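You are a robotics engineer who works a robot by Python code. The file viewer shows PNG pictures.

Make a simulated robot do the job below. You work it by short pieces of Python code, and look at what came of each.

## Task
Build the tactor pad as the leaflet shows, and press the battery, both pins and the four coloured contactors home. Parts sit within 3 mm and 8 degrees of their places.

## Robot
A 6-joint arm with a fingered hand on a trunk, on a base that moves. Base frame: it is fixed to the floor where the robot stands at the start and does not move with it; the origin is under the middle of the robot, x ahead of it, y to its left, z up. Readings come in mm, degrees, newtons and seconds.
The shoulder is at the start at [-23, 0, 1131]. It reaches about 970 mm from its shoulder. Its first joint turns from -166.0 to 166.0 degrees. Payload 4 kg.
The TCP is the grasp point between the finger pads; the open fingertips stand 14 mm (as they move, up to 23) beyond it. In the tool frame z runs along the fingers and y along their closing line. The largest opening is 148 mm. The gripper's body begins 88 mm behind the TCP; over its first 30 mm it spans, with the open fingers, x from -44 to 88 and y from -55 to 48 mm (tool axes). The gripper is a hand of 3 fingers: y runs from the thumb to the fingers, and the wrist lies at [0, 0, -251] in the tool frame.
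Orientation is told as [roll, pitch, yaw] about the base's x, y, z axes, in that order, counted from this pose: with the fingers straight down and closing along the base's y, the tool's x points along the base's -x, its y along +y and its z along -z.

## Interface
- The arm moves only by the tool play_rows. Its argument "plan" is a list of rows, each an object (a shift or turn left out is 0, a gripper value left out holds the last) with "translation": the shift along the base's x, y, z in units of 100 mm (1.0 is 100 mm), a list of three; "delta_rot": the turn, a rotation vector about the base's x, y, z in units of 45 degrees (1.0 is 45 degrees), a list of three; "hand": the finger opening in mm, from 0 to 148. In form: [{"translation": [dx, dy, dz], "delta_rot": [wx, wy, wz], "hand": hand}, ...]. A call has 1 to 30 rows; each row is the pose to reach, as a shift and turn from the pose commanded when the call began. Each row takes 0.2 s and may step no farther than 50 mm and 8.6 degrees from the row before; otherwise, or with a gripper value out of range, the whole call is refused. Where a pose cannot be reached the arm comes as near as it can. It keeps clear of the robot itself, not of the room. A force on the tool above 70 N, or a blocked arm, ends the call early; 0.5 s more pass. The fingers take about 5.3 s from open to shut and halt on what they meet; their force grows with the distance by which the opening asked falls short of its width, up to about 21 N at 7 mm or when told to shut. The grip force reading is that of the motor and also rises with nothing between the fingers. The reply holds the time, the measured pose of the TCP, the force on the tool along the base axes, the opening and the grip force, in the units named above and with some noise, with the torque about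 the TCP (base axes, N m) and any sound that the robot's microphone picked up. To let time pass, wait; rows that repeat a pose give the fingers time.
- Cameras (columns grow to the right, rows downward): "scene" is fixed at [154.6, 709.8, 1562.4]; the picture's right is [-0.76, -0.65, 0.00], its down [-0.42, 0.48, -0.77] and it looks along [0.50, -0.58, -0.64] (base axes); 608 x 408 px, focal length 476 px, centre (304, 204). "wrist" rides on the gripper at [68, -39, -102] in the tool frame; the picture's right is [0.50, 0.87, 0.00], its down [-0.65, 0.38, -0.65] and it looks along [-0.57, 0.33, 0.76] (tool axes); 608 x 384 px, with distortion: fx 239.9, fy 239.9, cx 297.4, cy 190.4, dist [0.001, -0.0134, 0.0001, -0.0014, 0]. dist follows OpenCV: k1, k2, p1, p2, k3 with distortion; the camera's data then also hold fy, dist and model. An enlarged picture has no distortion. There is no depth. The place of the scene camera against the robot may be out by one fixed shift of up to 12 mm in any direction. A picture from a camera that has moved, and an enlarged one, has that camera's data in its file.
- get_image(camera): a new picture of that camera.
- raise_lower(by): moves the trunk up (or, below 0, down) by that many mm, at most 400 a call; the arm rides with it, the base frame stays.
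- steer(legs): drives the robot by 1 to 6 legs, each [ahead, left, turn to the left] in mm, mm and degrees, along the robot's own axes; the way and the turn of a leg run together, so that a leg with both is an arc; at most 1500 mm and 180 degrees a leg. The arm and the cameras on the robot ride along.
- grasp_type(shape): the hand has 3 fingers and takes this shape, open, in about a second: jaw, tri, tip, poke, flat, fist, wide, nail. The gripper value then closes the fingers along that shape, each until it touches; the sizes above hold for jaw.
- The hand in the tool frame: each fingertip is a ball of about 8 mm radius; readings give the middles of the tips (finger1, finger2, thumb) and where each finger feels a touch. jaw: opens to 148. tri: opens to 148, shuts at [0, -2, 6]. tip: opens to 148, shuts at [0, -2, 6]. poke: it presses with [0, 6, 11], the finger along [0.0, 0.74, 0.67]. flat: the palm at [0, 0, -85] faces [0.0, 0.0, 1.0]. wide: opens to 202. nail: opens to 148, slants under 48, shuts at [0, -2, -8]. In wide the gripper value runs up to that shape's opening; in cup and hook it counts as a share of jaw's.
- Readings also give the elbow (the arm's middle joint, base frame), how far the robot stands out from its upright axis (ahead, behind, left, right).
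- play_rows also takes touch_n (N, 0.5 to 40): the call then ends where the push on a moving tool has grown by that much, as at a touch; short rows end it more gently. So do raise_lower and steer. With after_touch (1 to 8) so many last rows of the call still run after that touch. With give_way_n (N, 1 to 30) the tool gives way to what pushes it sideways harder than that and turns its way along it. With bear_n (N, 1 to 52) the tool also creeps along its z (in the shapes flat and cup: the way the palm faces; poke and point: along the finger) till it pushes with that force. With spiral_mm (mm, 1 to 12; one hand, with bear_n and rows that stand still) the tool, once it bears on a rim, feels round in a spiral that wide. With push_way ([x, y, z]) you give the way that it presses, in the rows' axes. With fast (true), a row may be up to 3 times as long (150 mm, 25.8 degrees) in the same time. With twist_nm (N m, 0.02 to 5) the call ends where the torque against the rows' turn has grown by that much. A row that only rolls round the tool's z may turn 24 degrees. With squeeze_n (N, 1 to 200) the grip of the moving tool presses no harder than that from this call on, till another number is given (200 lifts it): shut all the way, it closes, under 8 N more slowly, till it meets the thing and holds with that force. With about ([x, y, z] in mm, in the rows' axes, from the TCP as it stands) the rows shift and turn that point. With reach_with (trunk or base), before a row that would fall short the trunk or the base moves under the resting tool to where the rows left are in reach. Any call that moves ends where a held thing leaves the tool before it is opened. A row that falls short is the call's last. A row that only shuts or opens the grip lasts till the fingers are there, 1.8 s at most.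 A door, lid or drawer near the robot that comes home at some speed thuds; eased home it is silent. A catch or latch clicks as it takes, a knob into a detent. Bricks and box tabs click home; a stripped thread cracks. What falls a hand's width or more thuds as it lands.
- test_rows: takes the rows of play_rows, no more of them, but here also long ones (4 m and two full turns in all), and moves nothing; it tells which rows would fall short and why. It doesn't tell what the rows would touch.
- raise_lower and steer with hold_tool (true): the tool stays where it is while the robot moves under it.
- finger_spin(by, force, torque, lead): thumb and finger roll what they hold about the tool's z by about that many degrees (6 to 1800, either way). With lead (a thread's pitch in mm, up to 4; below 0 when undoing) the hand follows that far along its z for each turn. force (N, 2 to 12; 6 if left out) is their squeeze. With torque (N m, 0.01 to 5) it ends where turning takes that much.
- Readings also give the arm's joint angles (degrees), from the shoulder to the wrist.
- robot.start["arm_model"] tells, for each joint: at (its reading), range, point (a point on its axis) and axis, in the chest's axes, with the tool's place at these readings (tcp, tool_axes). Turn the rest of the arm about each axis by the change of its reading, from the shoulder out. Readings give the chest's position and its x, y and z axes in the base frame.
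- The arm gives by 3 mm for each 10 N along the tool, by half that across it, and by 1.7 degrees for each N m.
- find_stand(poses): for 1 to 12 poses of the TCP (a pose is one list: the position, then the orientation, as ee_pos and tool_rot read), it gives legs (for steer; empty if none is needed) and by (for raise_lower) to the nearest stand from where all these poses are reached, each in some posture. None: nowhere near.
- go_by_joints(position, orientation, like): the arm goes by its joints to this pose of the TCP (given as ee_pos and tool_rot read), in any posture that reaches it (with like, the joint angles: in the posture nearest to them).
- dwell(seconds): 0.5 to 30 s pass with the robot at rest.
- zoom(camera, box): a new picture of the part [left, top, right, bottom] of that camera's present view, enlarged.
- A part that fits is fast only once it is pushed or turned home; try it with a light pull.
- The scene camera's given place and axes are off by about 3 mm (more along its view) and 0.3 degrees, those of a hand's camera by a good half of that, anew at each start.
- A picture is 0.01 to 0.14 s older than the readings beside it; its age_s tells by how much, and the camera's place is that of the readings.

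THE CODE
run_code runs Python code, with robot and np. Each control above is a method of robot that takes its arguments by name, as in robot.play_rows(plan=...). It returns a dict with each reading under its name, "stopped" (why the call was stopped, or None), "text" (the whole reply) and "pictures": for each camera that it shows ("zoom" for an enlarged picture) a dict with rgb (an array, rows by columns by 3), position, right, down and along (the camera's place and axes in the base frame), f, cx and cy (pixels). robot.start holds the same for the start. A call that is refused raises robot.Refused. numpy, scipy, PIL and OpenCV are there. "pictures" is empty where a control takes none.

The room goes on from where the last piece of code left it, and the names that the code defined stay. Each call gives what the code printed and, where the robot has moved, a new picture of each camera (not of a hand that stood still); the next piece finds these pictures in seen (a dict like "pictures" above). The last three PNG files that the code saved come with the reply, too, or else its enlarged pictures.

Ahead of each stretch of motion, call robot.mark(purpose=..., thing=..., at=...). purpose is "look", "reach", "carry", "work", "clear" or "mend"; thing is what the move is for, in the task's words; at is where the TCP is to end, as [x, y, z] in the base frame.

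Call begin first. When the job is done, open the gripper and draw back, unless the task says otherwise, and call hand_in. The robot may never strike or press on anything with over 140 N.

Request:
begin()

```text
The code runs in /workdir/runs/start0.
time: 0.0
ee_pos: [351.0, -211.9, 1130.6]
tool_rot: [0.1, -0.1, -0.1]
force: [-0.3, -0.7, 0.5]
ft_torque: [0.0, 0.0, -0.03]
grip_width: 147.6
finger_force: 0.0
shape: jaw
fingertips: [[71.2, 40.8, 5.8], [-71.2, 41.2, 5.8], [-0.3, -81.8, 5.9]]
joint angles: [32.1, 3.6, 0.0, 105.5, 4.3, 64.7, -123.7]
elbow: [75.4, -32.3, 1491.1]
trunk travel left (down, up): [-280.0, 37.0]
robot x, y, heading: [1.4, 0.7, -0.2]
stands out: [434.0, 274.0, 332.0, 304.0]
chest position: [-52.6, -0.3, 1134.5]
chest axes: [[0.992, 0.0, -0.1262], [0.0, 1.0, 0.0], [0.1262, 0.0, 0.992]]
at 0 s; pictures: scene, wrist
```

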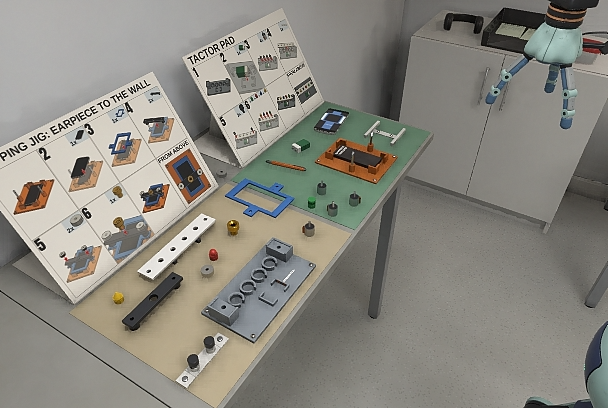

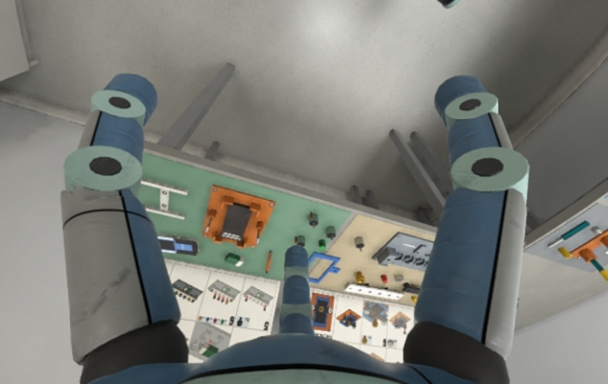

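```python
from PIL import Image
import cv2, json
print({k:(v if k!='pictures' else None) for k,v in robot.start.items()})
def Z(cam,box,name):
    r=robot.zoom(camera=cam,box=box)
    p=r['pictures']['zoom']
    Image.fromarray(p['rgb']).save(name)
    return p
p=Z('scene',[175,0,335,170],'a.png')
print({k:(v if k!='rgb' else v.shape) for k,v in p.items()})
p=Z('scene',[100,190,330,400],'b.png')
p=Z('scene',[240,90,440,250],'c.png')
```

```text
{'stopped': None, 'text': 'time: 0.0\nee_pos: [351.0, -211.9, 1130.6]\ntool_rot: [0.1, -0.1, -0.1]\nforce: [-0.3, -0.7, 0.5]\nft_torque: [0.0, 0.0, -0.03]\ngrip_width: 147.6\nfinger_force: 0.0\nshape: jaw\nfingertips: [[71.2, 40.8, 5.8], [-71.2, 41.2, 5.8], [-0.3, -81.8, 5.9]]\njoint angles: [32.1, 3.6, 0.0, 105.5, 4.3, 64.7, -123.7]\nelbow: [75.4, -32.3, 1491.1]\ntrunk travel left (down, up): [-280.0, 37.0]\nrobot x, y, heading: [1.4, 0.7, -0.2]\nstands out: [434.0, 274.0, 332.0, 304.0]\nchest position: [-52.6, -0.3, 1134.5]\nchest axes: [[0.992, 0.0, -0.1262], [0.0, 1.0, 0.0], [0.1262, 0.0, 0.992]]', 'time': 0.0, 'ee_pos': [351.0, -211.9, 1130.6], 'tool_rot': [0.1, -0.1, -0.1], 'force': [-0.3, -0.7, 0.5], 'ft_torque': [0.0, 0.0, -0.03], 'grip_width': 147.6, 'finger_force': 0.0, 'shape': 'jaw', 'fingertips': [[71.2, 40.8, 5.8], [-71.2, 41.2, 5.8], [-0.3, -81.8, 5.9]], 'joint angles': [32.1, 3.6, 0.0, 105.5, 4.3, 64.7, -123.7], 'elbow': [75.4, -32.3, 1491.1], 'trunk travel left (down, up)': [-280.0, 37.0], 'robot x, y, heading': [1.4, 0.7, -0.2], 'stands out': [434.0, 274.0, 332.0, 304.0], 'chest position': [-52.6, -0.3, 1134.5], 'chest axes': [[0.992, 0.0, -0.1262], [0.0, 1.0, 0.0], [0.1262, 0.0, 0.992]], 'pictures': None, 'arm_model': {'at': [32.07, 3.64, 0.0, 105.53, 4.27, 64.72, -123.69], 'range': [[-164.0, 164.0], [-84.0, 118.0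], [0.0, 0.0], [2.0, 147.0], [-164.0, 164.0], [-115.0, 115.0], [-172.0, 172.0]], 'point': [[30.0, 0.0, -167.5], [30.0, 0.0, 0.0], [36.0, -3.8, 112.1], [82.3, -32.8, 371.2], [181.4, -94.9, 370.8], [369.5, -212.7, 293.7], [378.3, -212.7, 224.2]], 'axis': [[0.0, 0.0, -1.0], [0.531, 0.8474, 0.0], [0.0, 0.0, 0.0], [0.531, 0.8474, 0.0], [0.8004, -0.5016, -0.3283], [0.5502, 0.832, 0.0703], [0.1267, 0.0, -0.9919]], 'slides': [False, False, False, False, False, False, False], 'tcp': [401.2, -212.7, 45.0], 'tool_axes': [[-0.9919, 0.0, -0.1267], [0.0, 1.0, 0.0], [0.1267, 0.0, -0.9919]]}}
{'position': array([ 154.6,  709.8, 1562.4]), 'right': array([-0.7577, -0.6526,  0.    ]), 'down': array([-0.4173,  0.4845, -0.7689]), 'along': array([ 0.5018, -0.5826, -0.6394]), 'f': 1141.3, 'cx': 421.6, 'cy': 489.6, 'age_s': 0.098, 'rgb': (408, 608, 3)}
at 0 s; pictures: a.png, b.png, c.png
```

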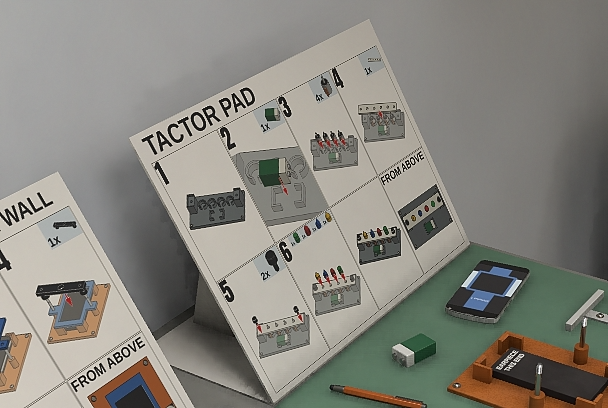

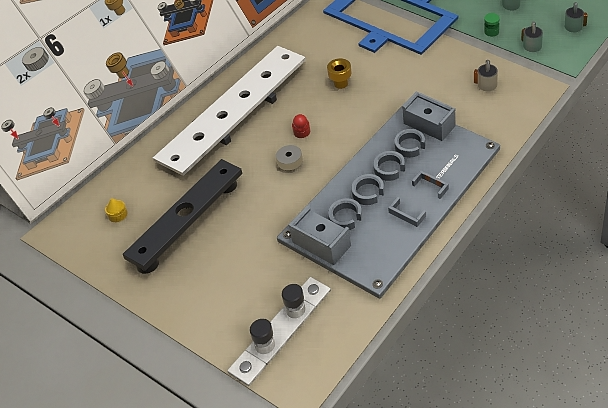

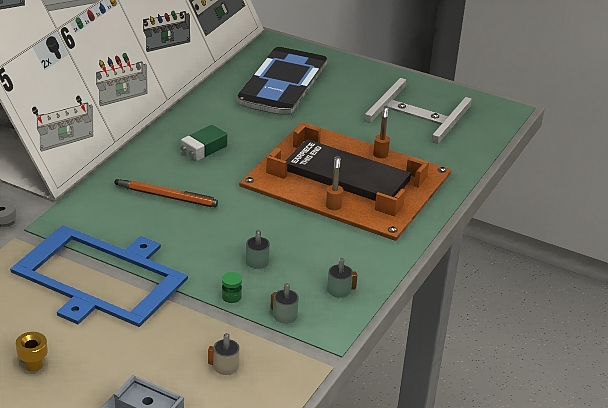

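```python
def Zs(cam,box,name,s=2):
    r=robot.zoom(camera=cam,box=box)
    p=r['pictures']['zoom']
    im=Image.fromarray(p['rgb']); im=im.resize((im.width*s,im.height*s),Image.LANCZOS); im.save(name)
    return p
p=Zs('scene',[195,35,285,100],'a.png')
p=Zs('scene',[240,15,320,80],'b.png')
p=Zs('scene',[210,85,300,160],'c.png')
```

```text
at 0 s; pictures: a.png, b.png, c.png
```

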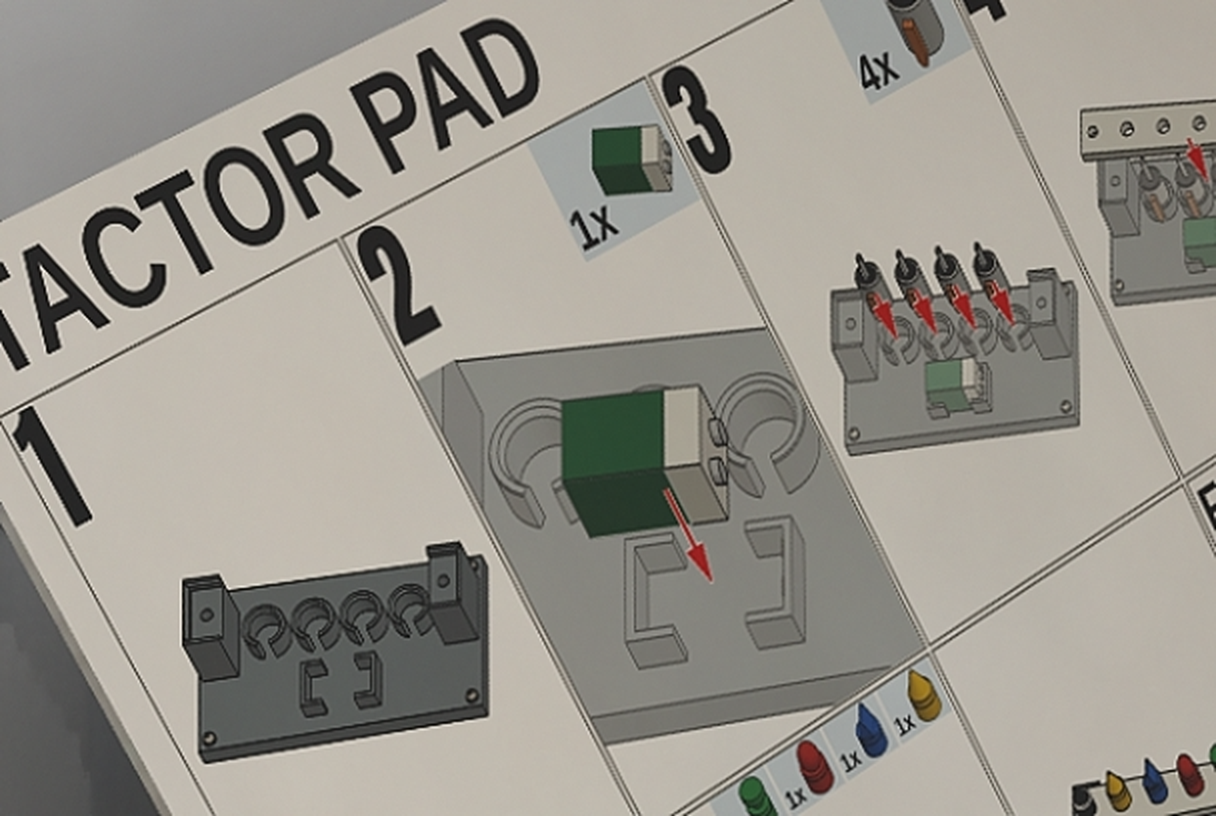

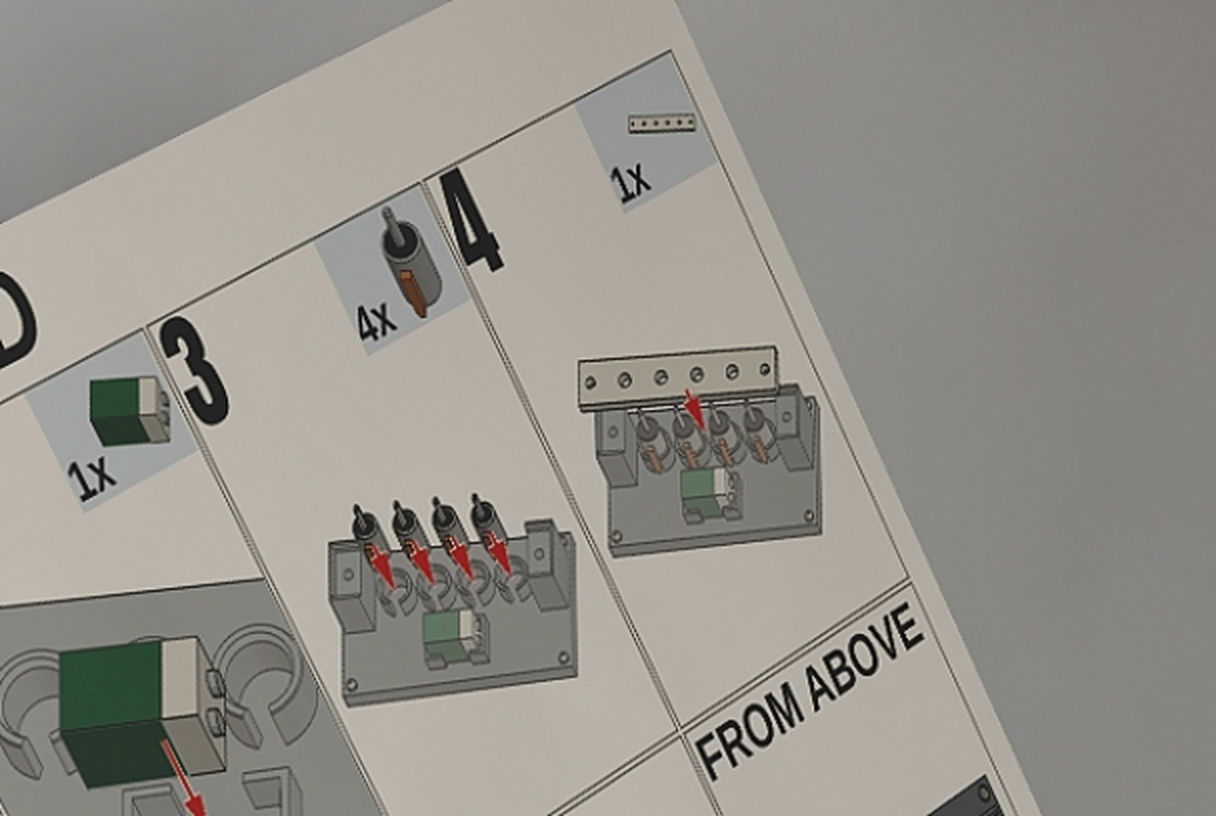

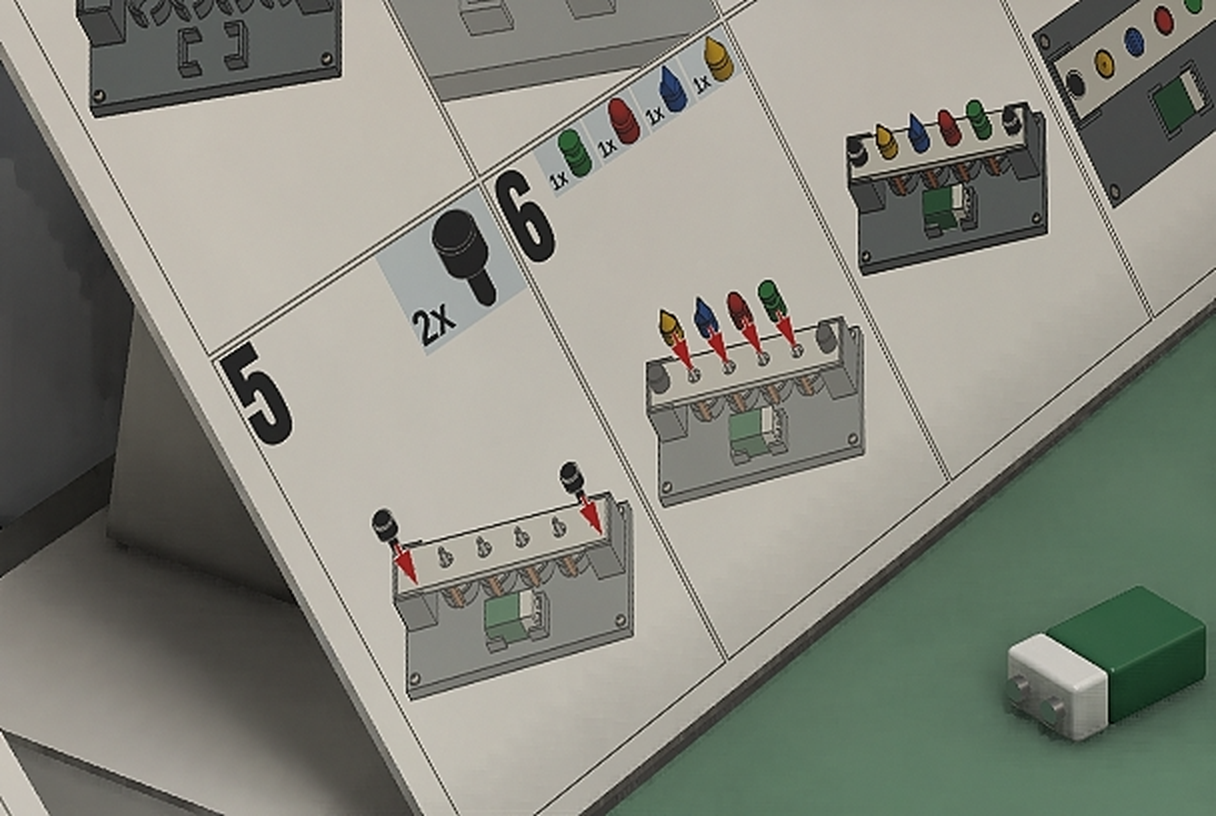

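```python
p=Zs('scene',[265,60,335,120],'a.png')
p=Zs('scene',[180,140,300,230],'b.png')
p=Zs('wrist',[280,190,450,310],'c.png')
```

```text
at 0 s; pictures: a.png, b.png, c.png
```

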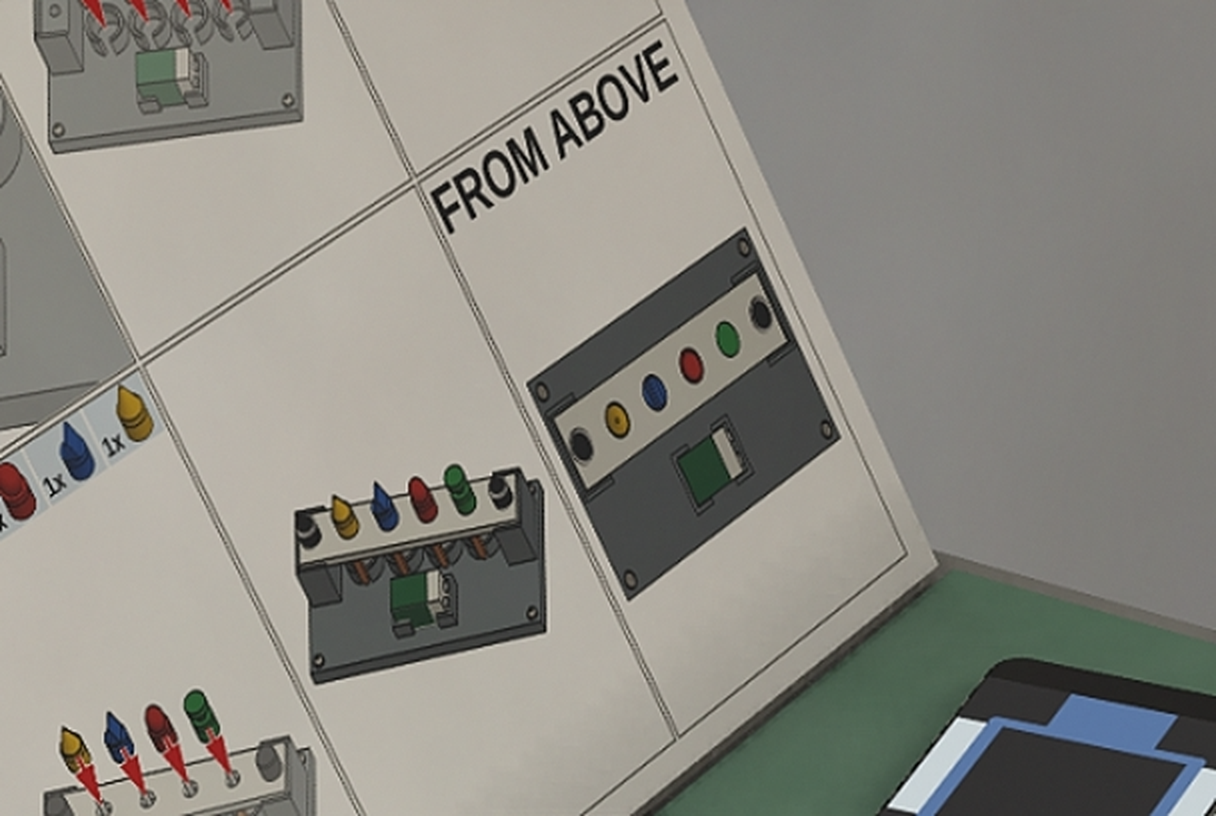

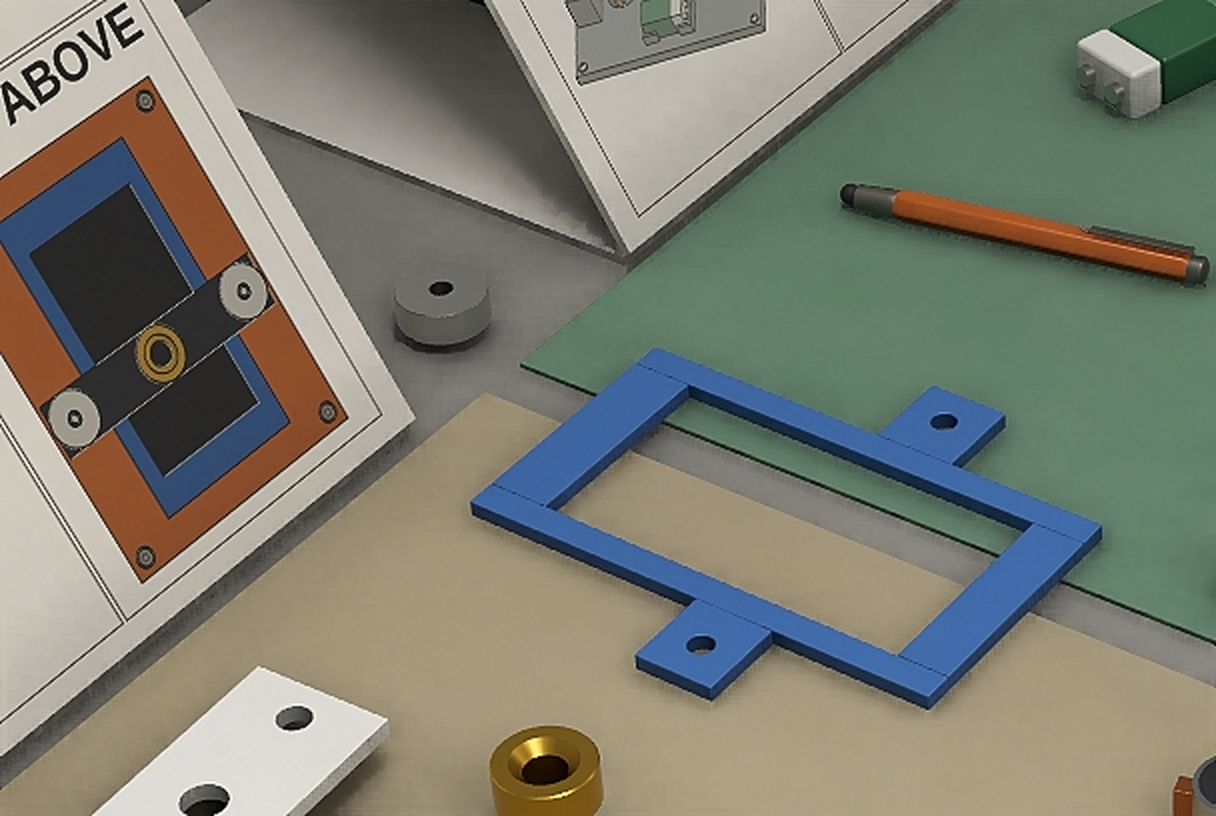

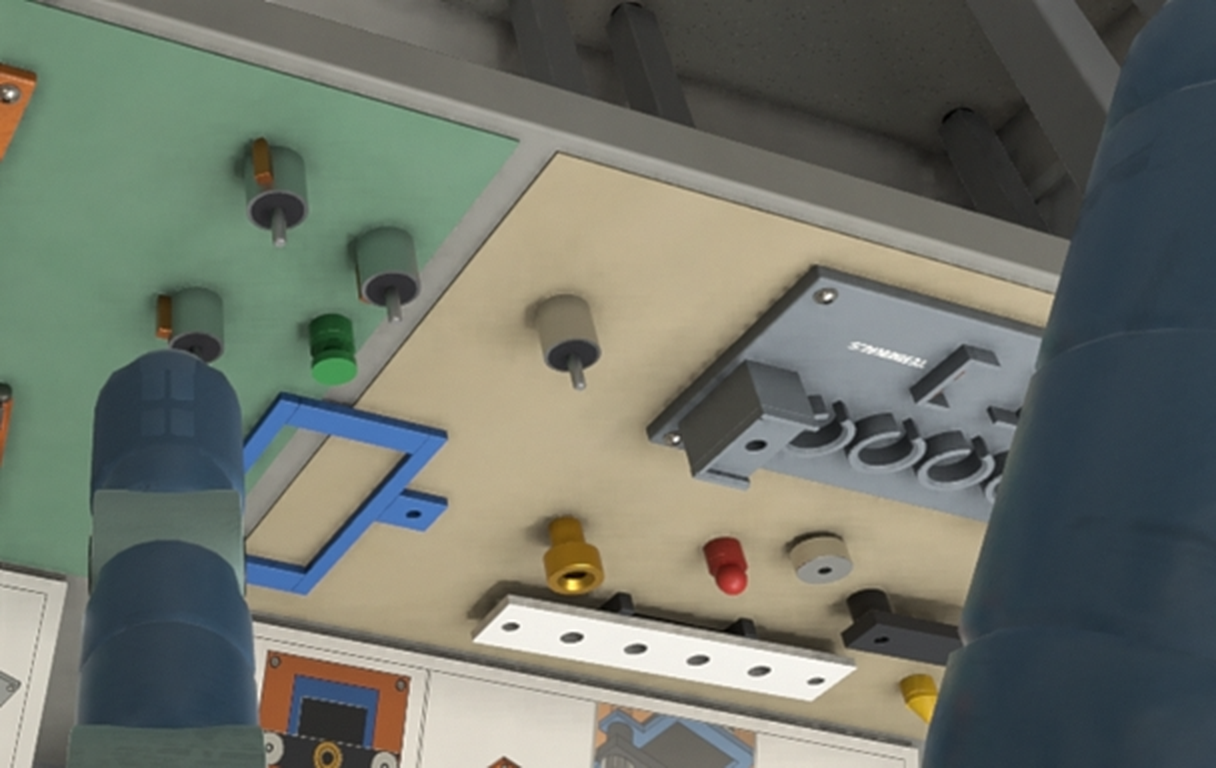

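```python
p=Zs('wrist',[130,150,310,290],'a.png')
p=Zs('wrist',[500,190,608,300],'b.png')
p=Zs('scene',[0,230,200,408],'c.png')
```

```text
at 0 s; pictures: a.png, b.png, c.png
```

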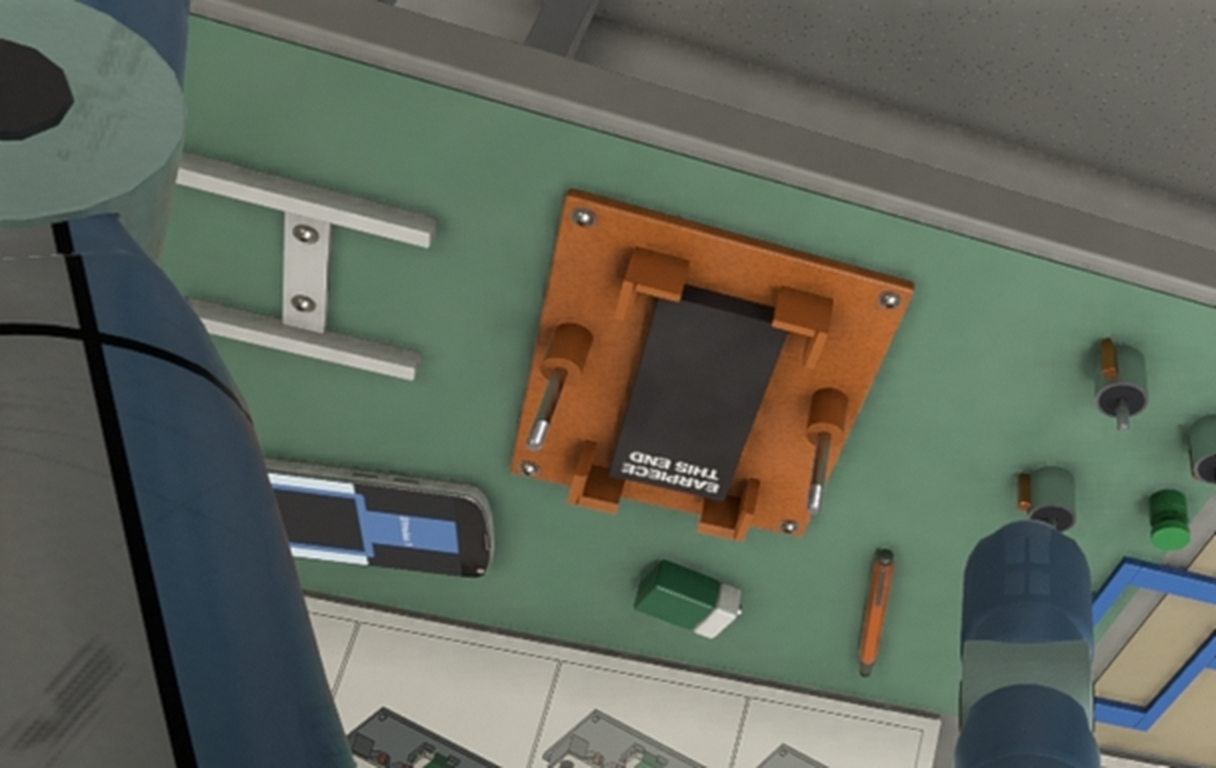

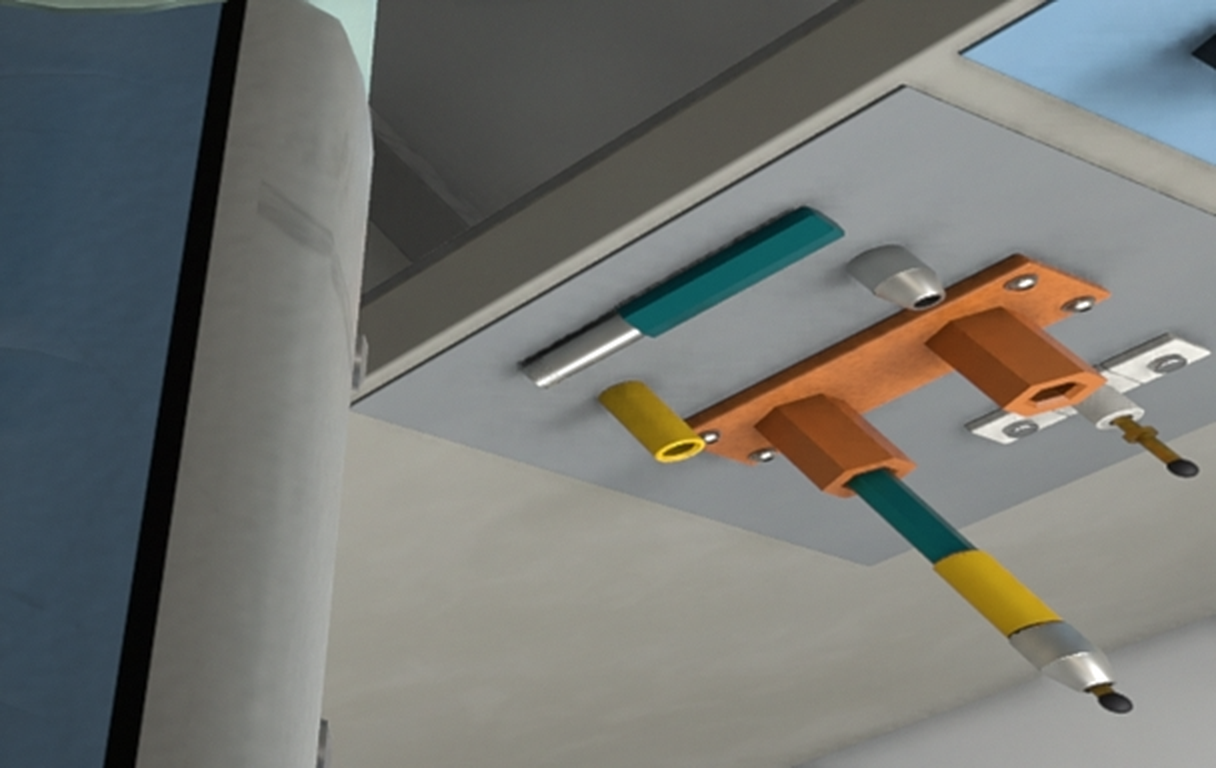

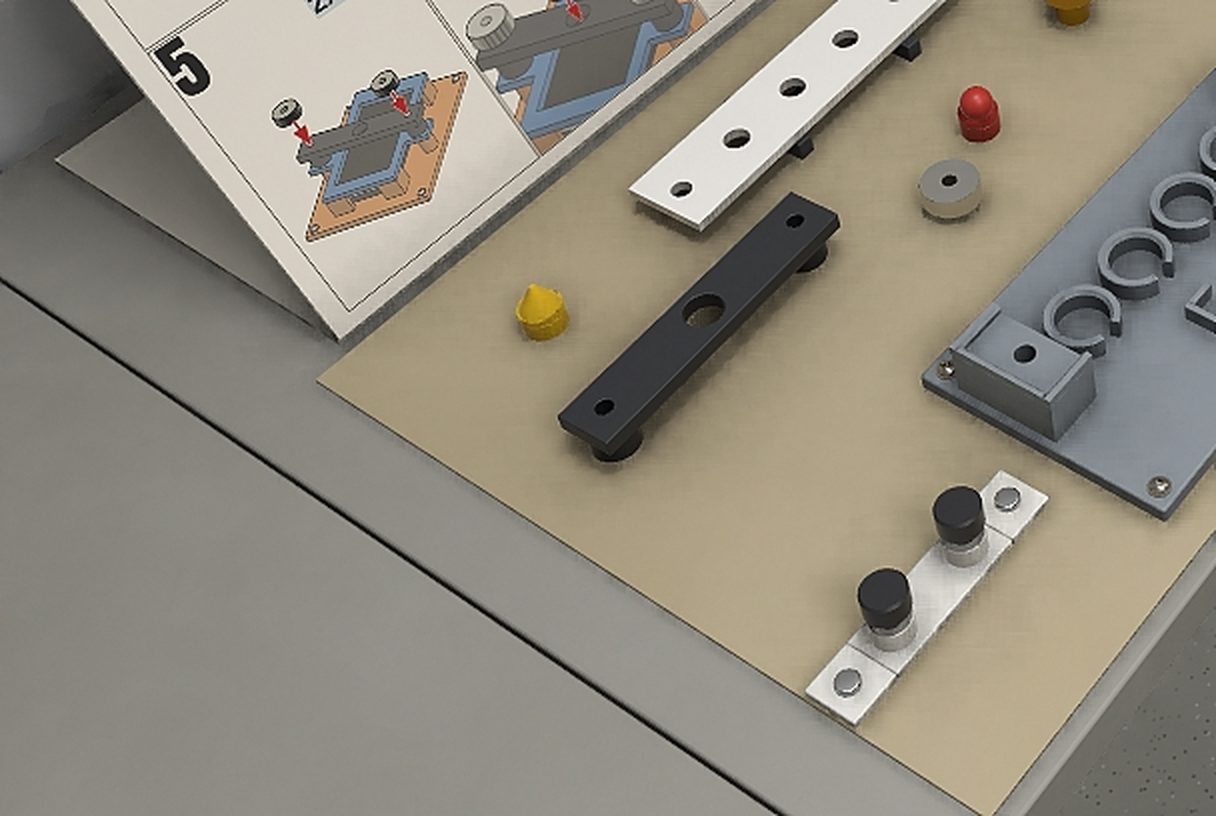

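```python
p=Zs('scene',[420,0,608,120],'a.png')
p=Zs('wrist',[240,250,360,350],'b.png')
p=Zs('scene',[160,100,260,200],'c.png')
```

```text
at 0 s; pictures: a.png, b.png, c.png
```

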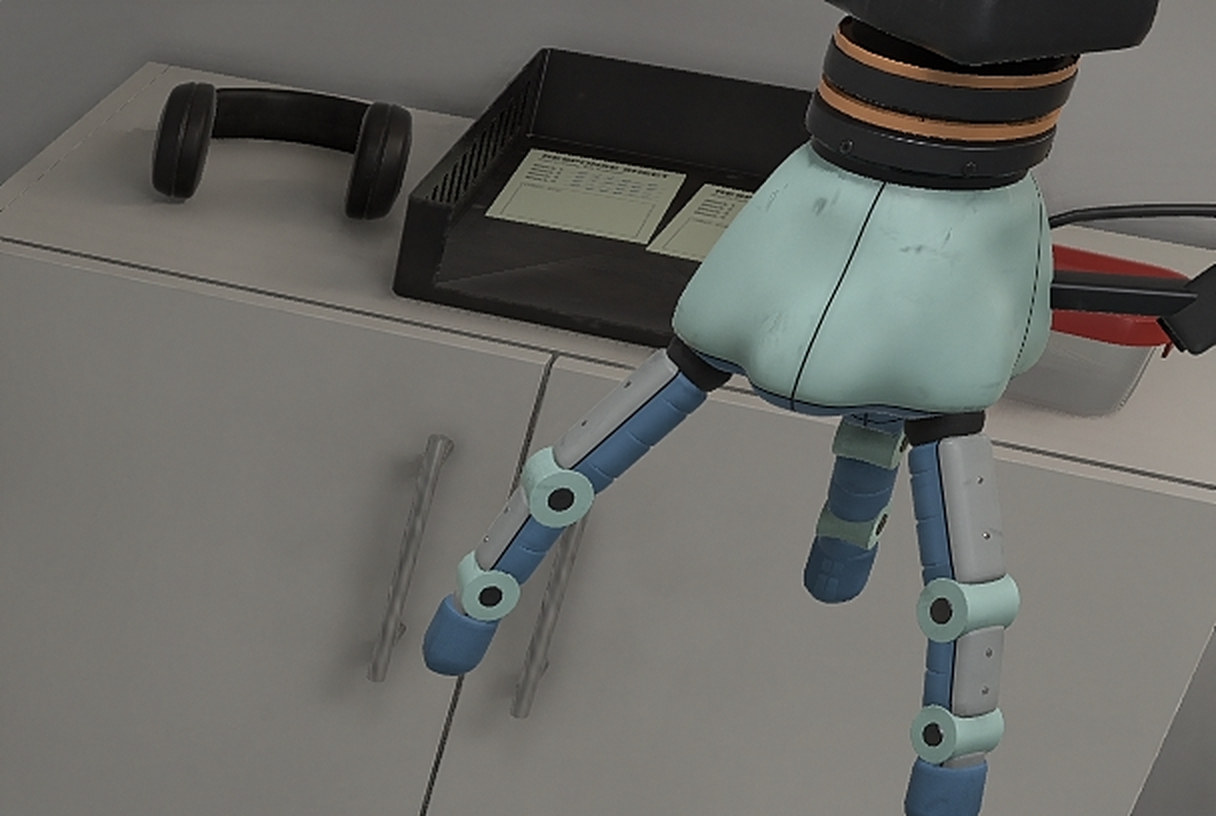

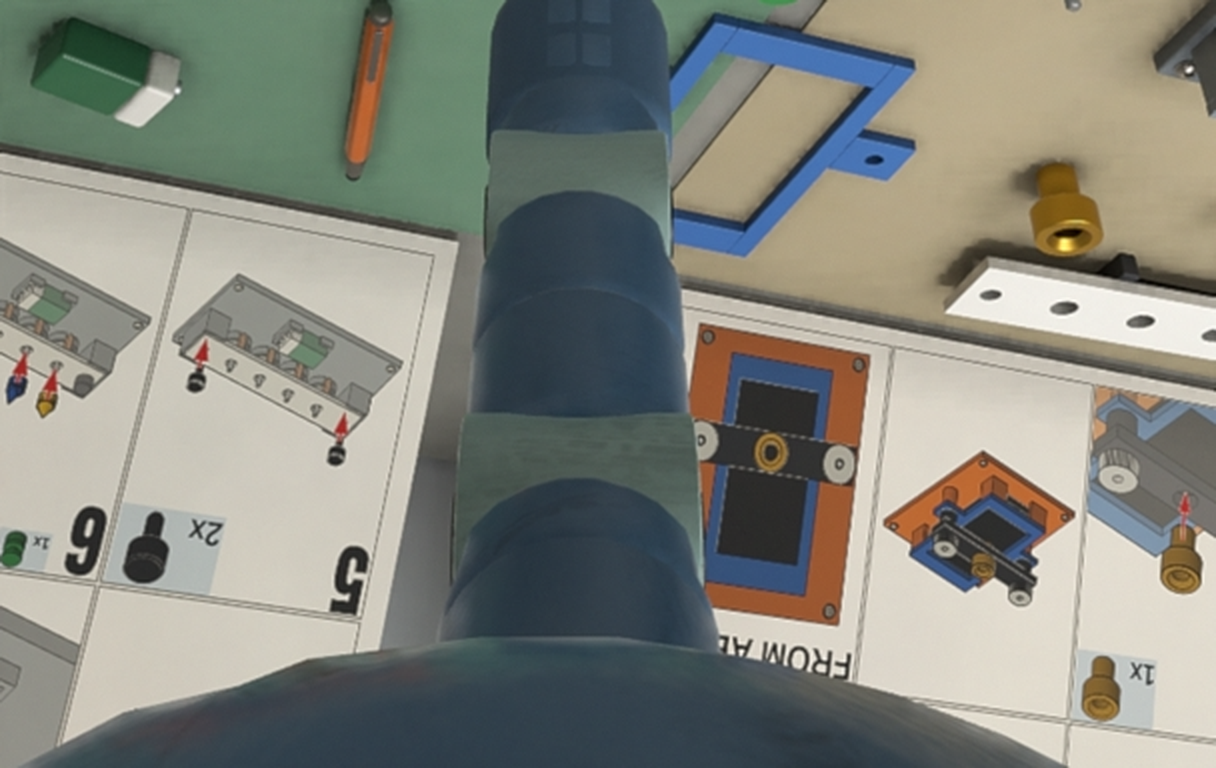

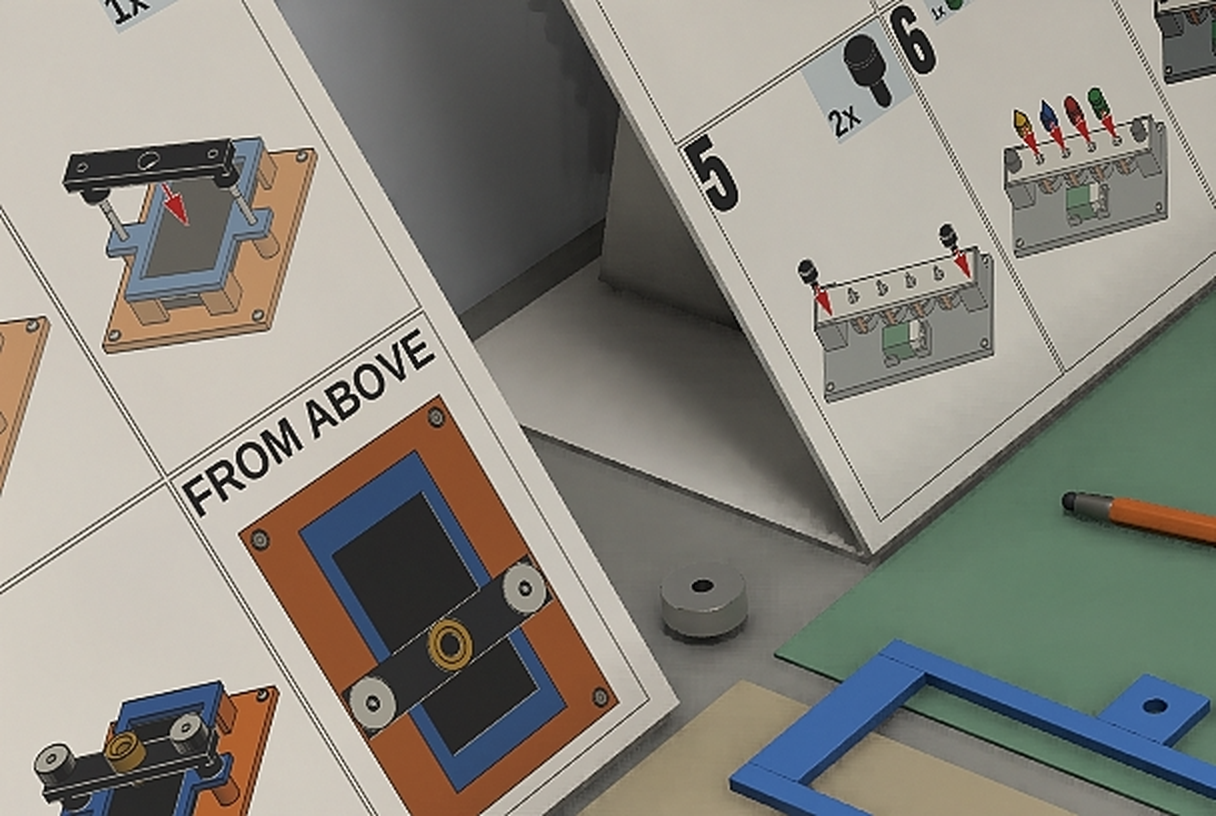

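```python
from scipy.spatial.transform import Rotation as Rot
from scipy.optimize import least_squares
np.set_printoptions(precision=2,suppress=True,linewidth=160)
P={}
def Zs(cam,box,name,s=2):
    r=robot.zoom(camera=cam,box=[float(b) for b in box])
    p=dict(r['pictures']['zoom']); p['s']=s
    im=Image.fromarray(p['rgb']); im=im.resize((im.width*s,im.height*s),Image.LANCZOS); im.save(name+'.png')
    P[name]=p
    return p
def ray(p,u,v):
    s=p.get('s',1)
    u=(u+0.5)/s-0.5; v=(v+0.5)/s-0.5
    d=np.array(p['along'])+np.array(p['right'])*(u-p['cx'])/p['f']+np.array(p['down'])*(v-p['cy'])/p.get('fy',p['f'])
    return np.array(p['position'],float),d/np.linalg.norm(d)
def proj(p,X):
    s=p.get('s',1)
    d=np.array(X,float)-p['position']
    z=d@p['along']
    u=p['cx']+p['f']*(d@p['right'])/z; v=p['cy']+p.get('fy',p['f'])*(d@p['down'])/z
    return np.stack([(u+0.5)*s-0.5,(v+0.5)*s-0.5],-1)
def onz(p,u,v,z):
    o,d=ray(p,u,v); return o+d*(z-o[2])/d[2]
def tri(*obs):
    A=np.zeros((3,3));b=np.zeros(3);rs=[]
    for p,u,v in obs:
        o,d=ray(p,u,v);M=np.eye(3)-np.outer(d,d);A+=M;b+=M@o;rs.append((o,M))
    X=np.linalg.solve(A,b)
    return X,[round(float(np.linalg.norm(M@(X-o))),2) for o,M in rs]
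p=Zs('scene',[195,230,325,350],'s_base')
print({k:(v if k!='rgb' else v.shape) for k,v in p.items()})
p=Zs('scene',[280,170,380,240],'s_mot')
p=Zs('wrist',[285,195,440,295],'w0')
print({k:(v if k!='rgb' else v.shape) for k,v in p.items()})
r=robot.get_image(camera='wrist');print({k:(v if k!='rgb' else v.shape) for k,v in r['pictures']['wrist'].items()})
```

```text
{'position': array([ 154.6,  709.8, 1562.4]), 'right': array([-0.76, -0.65,  0.  ]), 'down': array([-0.42,  0.48, -0.77]), 'along': array([ 0.5 , -0.58, -0.64]), 'f': 1616.9, 'cx': 453.6, 'cy': -88.4, 'age_s': 0.098, 'rgb': (408, 608, 3), 's': 2}
{'position': array([ 283.9, -251. , 1232. ]), 'right': array([-0.5 ,  0.87, -0.  ]), 'down': array([0.65, 0.38, 0.65]), 'along': array([ 0.57,  0.33, -0.76]), 'f': 916.1, 'cx': 53.5, 'cy': -17.7, 'age_s': 0.063, 'rgb': (384, 608, 3), 's': 2}
{'position': array([ 283.9, -251. , 1232. ]), 'right': array([-0.5 ,  0.87, -0.  ]), 'down': array([0.65, 0.38, 0.65]), 'along': array([ 0.57,  0.33, -0.76]), 'f': 239.9, 'cx': 297.4, 'cy': 190.4, 'fy': 239.9, 'dist': array([ 0.  , -0.01,  0.  , -0.  ,  0.  ]), 'model': 'radial', 'age_s': 0.063, 'rgb': (384, 608, 3)}
at 0 s; pictures: s_base.png, s_mot.png, w0.png
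```

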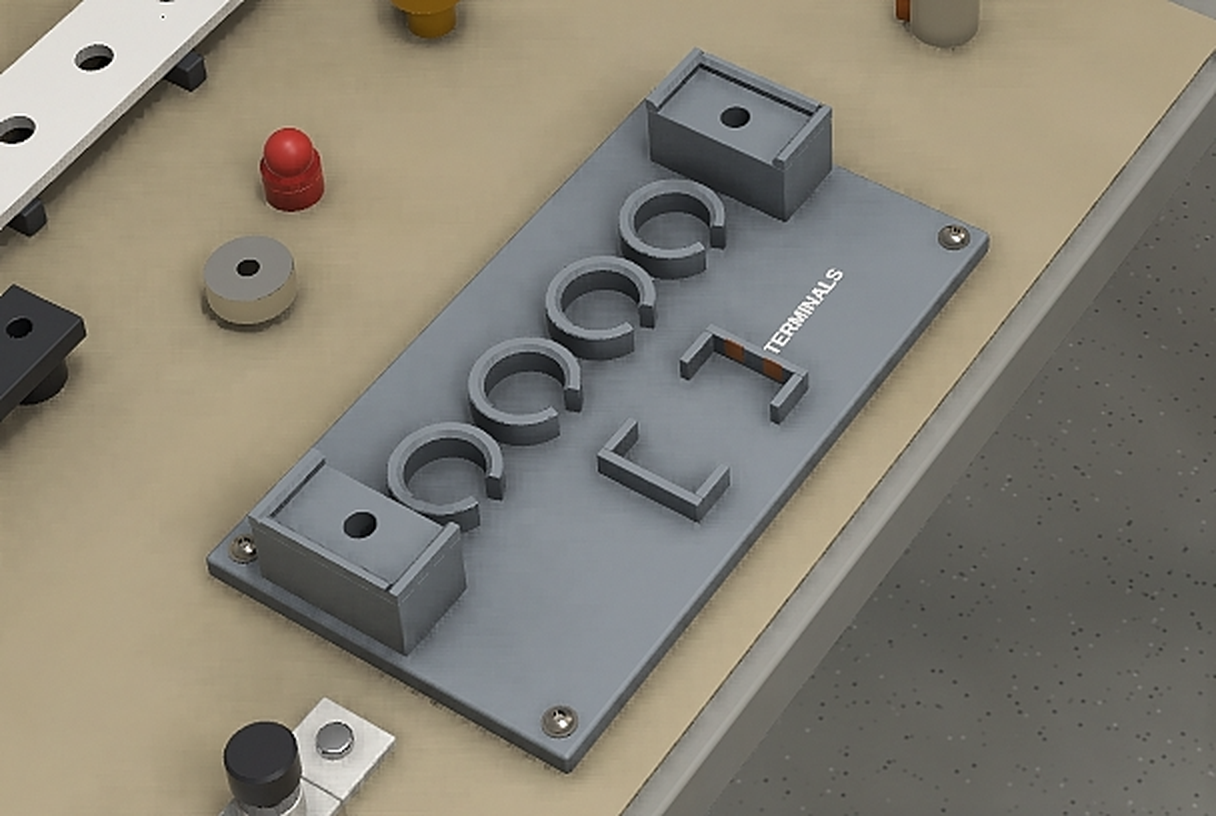

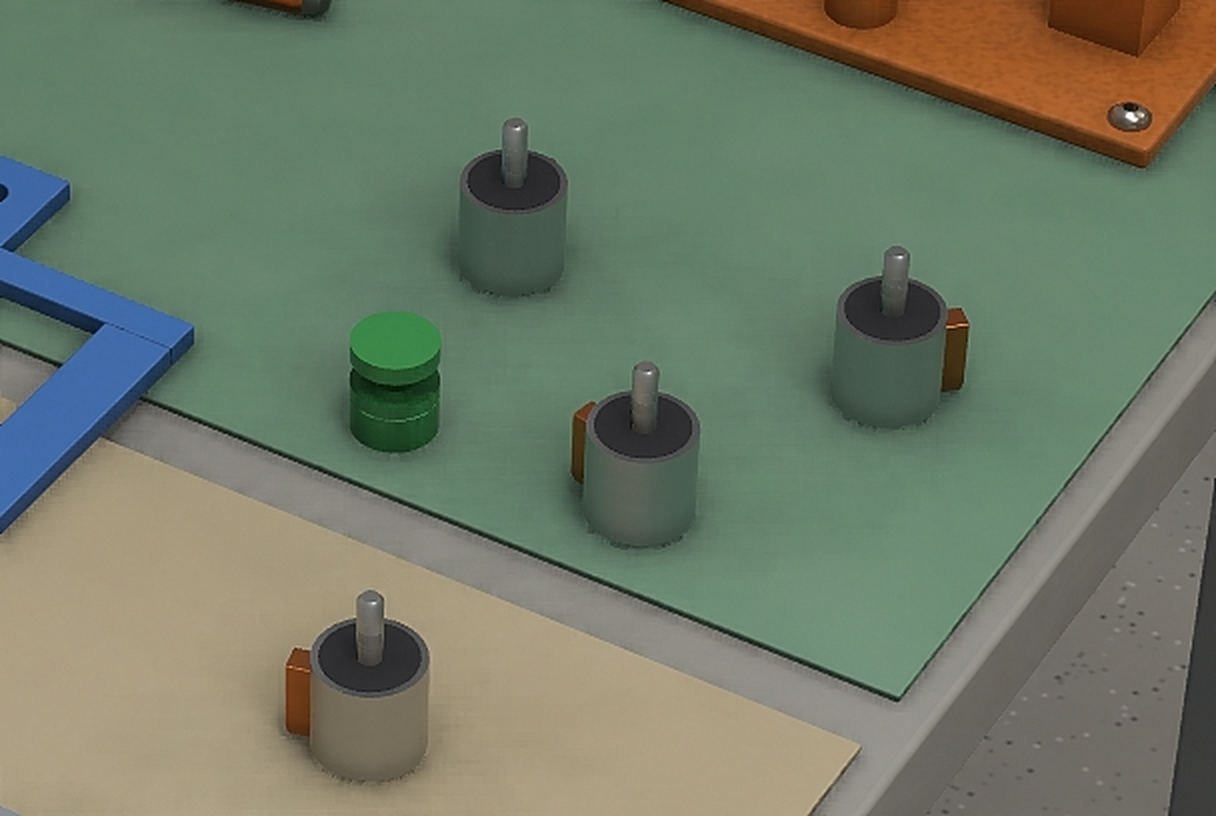

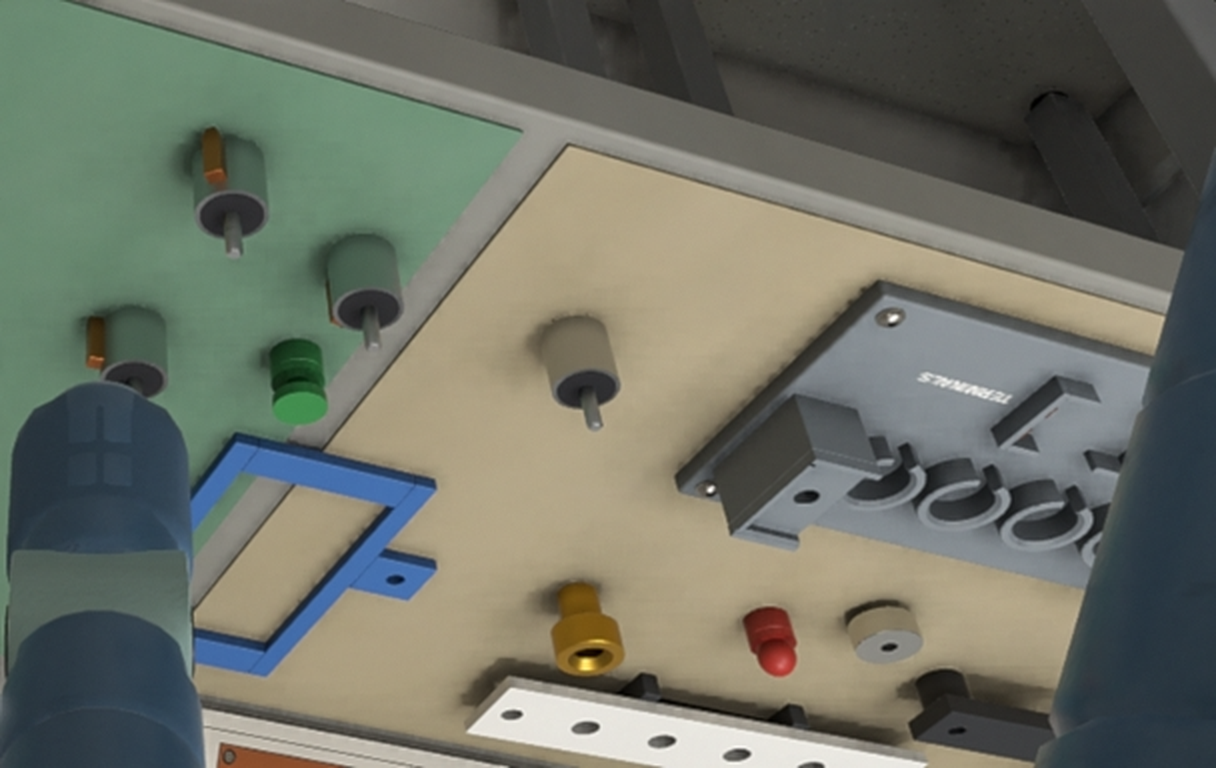

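```python
sb,sm,w0=P['s_base'],P['s_mot'],P['w0']
for n,obs in dict(
 green_corner=[(sm,901,697),(w0,522,130)],
 tan_corner=[(sm,860,747),(w0,568,145)],
 mA=[(sm,370,597),(w0,595,425)],
 mB=[(sm,646,368),(w0,374,344)],
 mC=[(sm,897,253),(w0,235,252)],
 green=[(sm,396,341),(w0,300,407)],
 screw=[(sb,954,235),(w0,890,317)],
 holeR=[(sb,735,117),(w0,806,496)],
 knob=[(sb,248,267),(w0,889,647)],
 red=[(sb,289,151),(w0,777,657)],
 ).items():
    print(n,tri(*obs))
```

```text
green_corner (array([568.07,  55.67, 849.78]), [2.43, 2.43])
tan_corner (array([565.98,  71.7 , 849.83]), [2.23, 2.23])
mA (array([635.91, 131.32, 886.85]), [2.15, 2.15])
mB (array([638.26,  46.47, 886.3 ]), [2.53, 2.53])
mC (array([622.9 , -13.7 , 886.46]), [2.38, 2.38])
green (array([692.  ,  57.22, 871.64]), [1.95, 1.95])
screw (array([569.52, 205.27, 859.67]), [2.14, 2.14])
holeR (array([637.39, 226.44, 880.69]), [1.74, 1.74])
knob (array([714.34, 351.48, 864.46]), [1.36, 1.36])
red (array([738.61, 314.48, 867.37]), [1.41, 1.41])
at 0 s; pictures: none, as the robot has not moved
```

```python
p=Zs('scene',[271,126,331,166],'s_bat')
p=Zs('scene',[235,255,325,315],'s_hold')
p=Zs('wrist',[205,240,265,278],'w_bat')
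```

```text
at 0 s; pictures: s_bat.png, s_hold.png, w_bat.png
```

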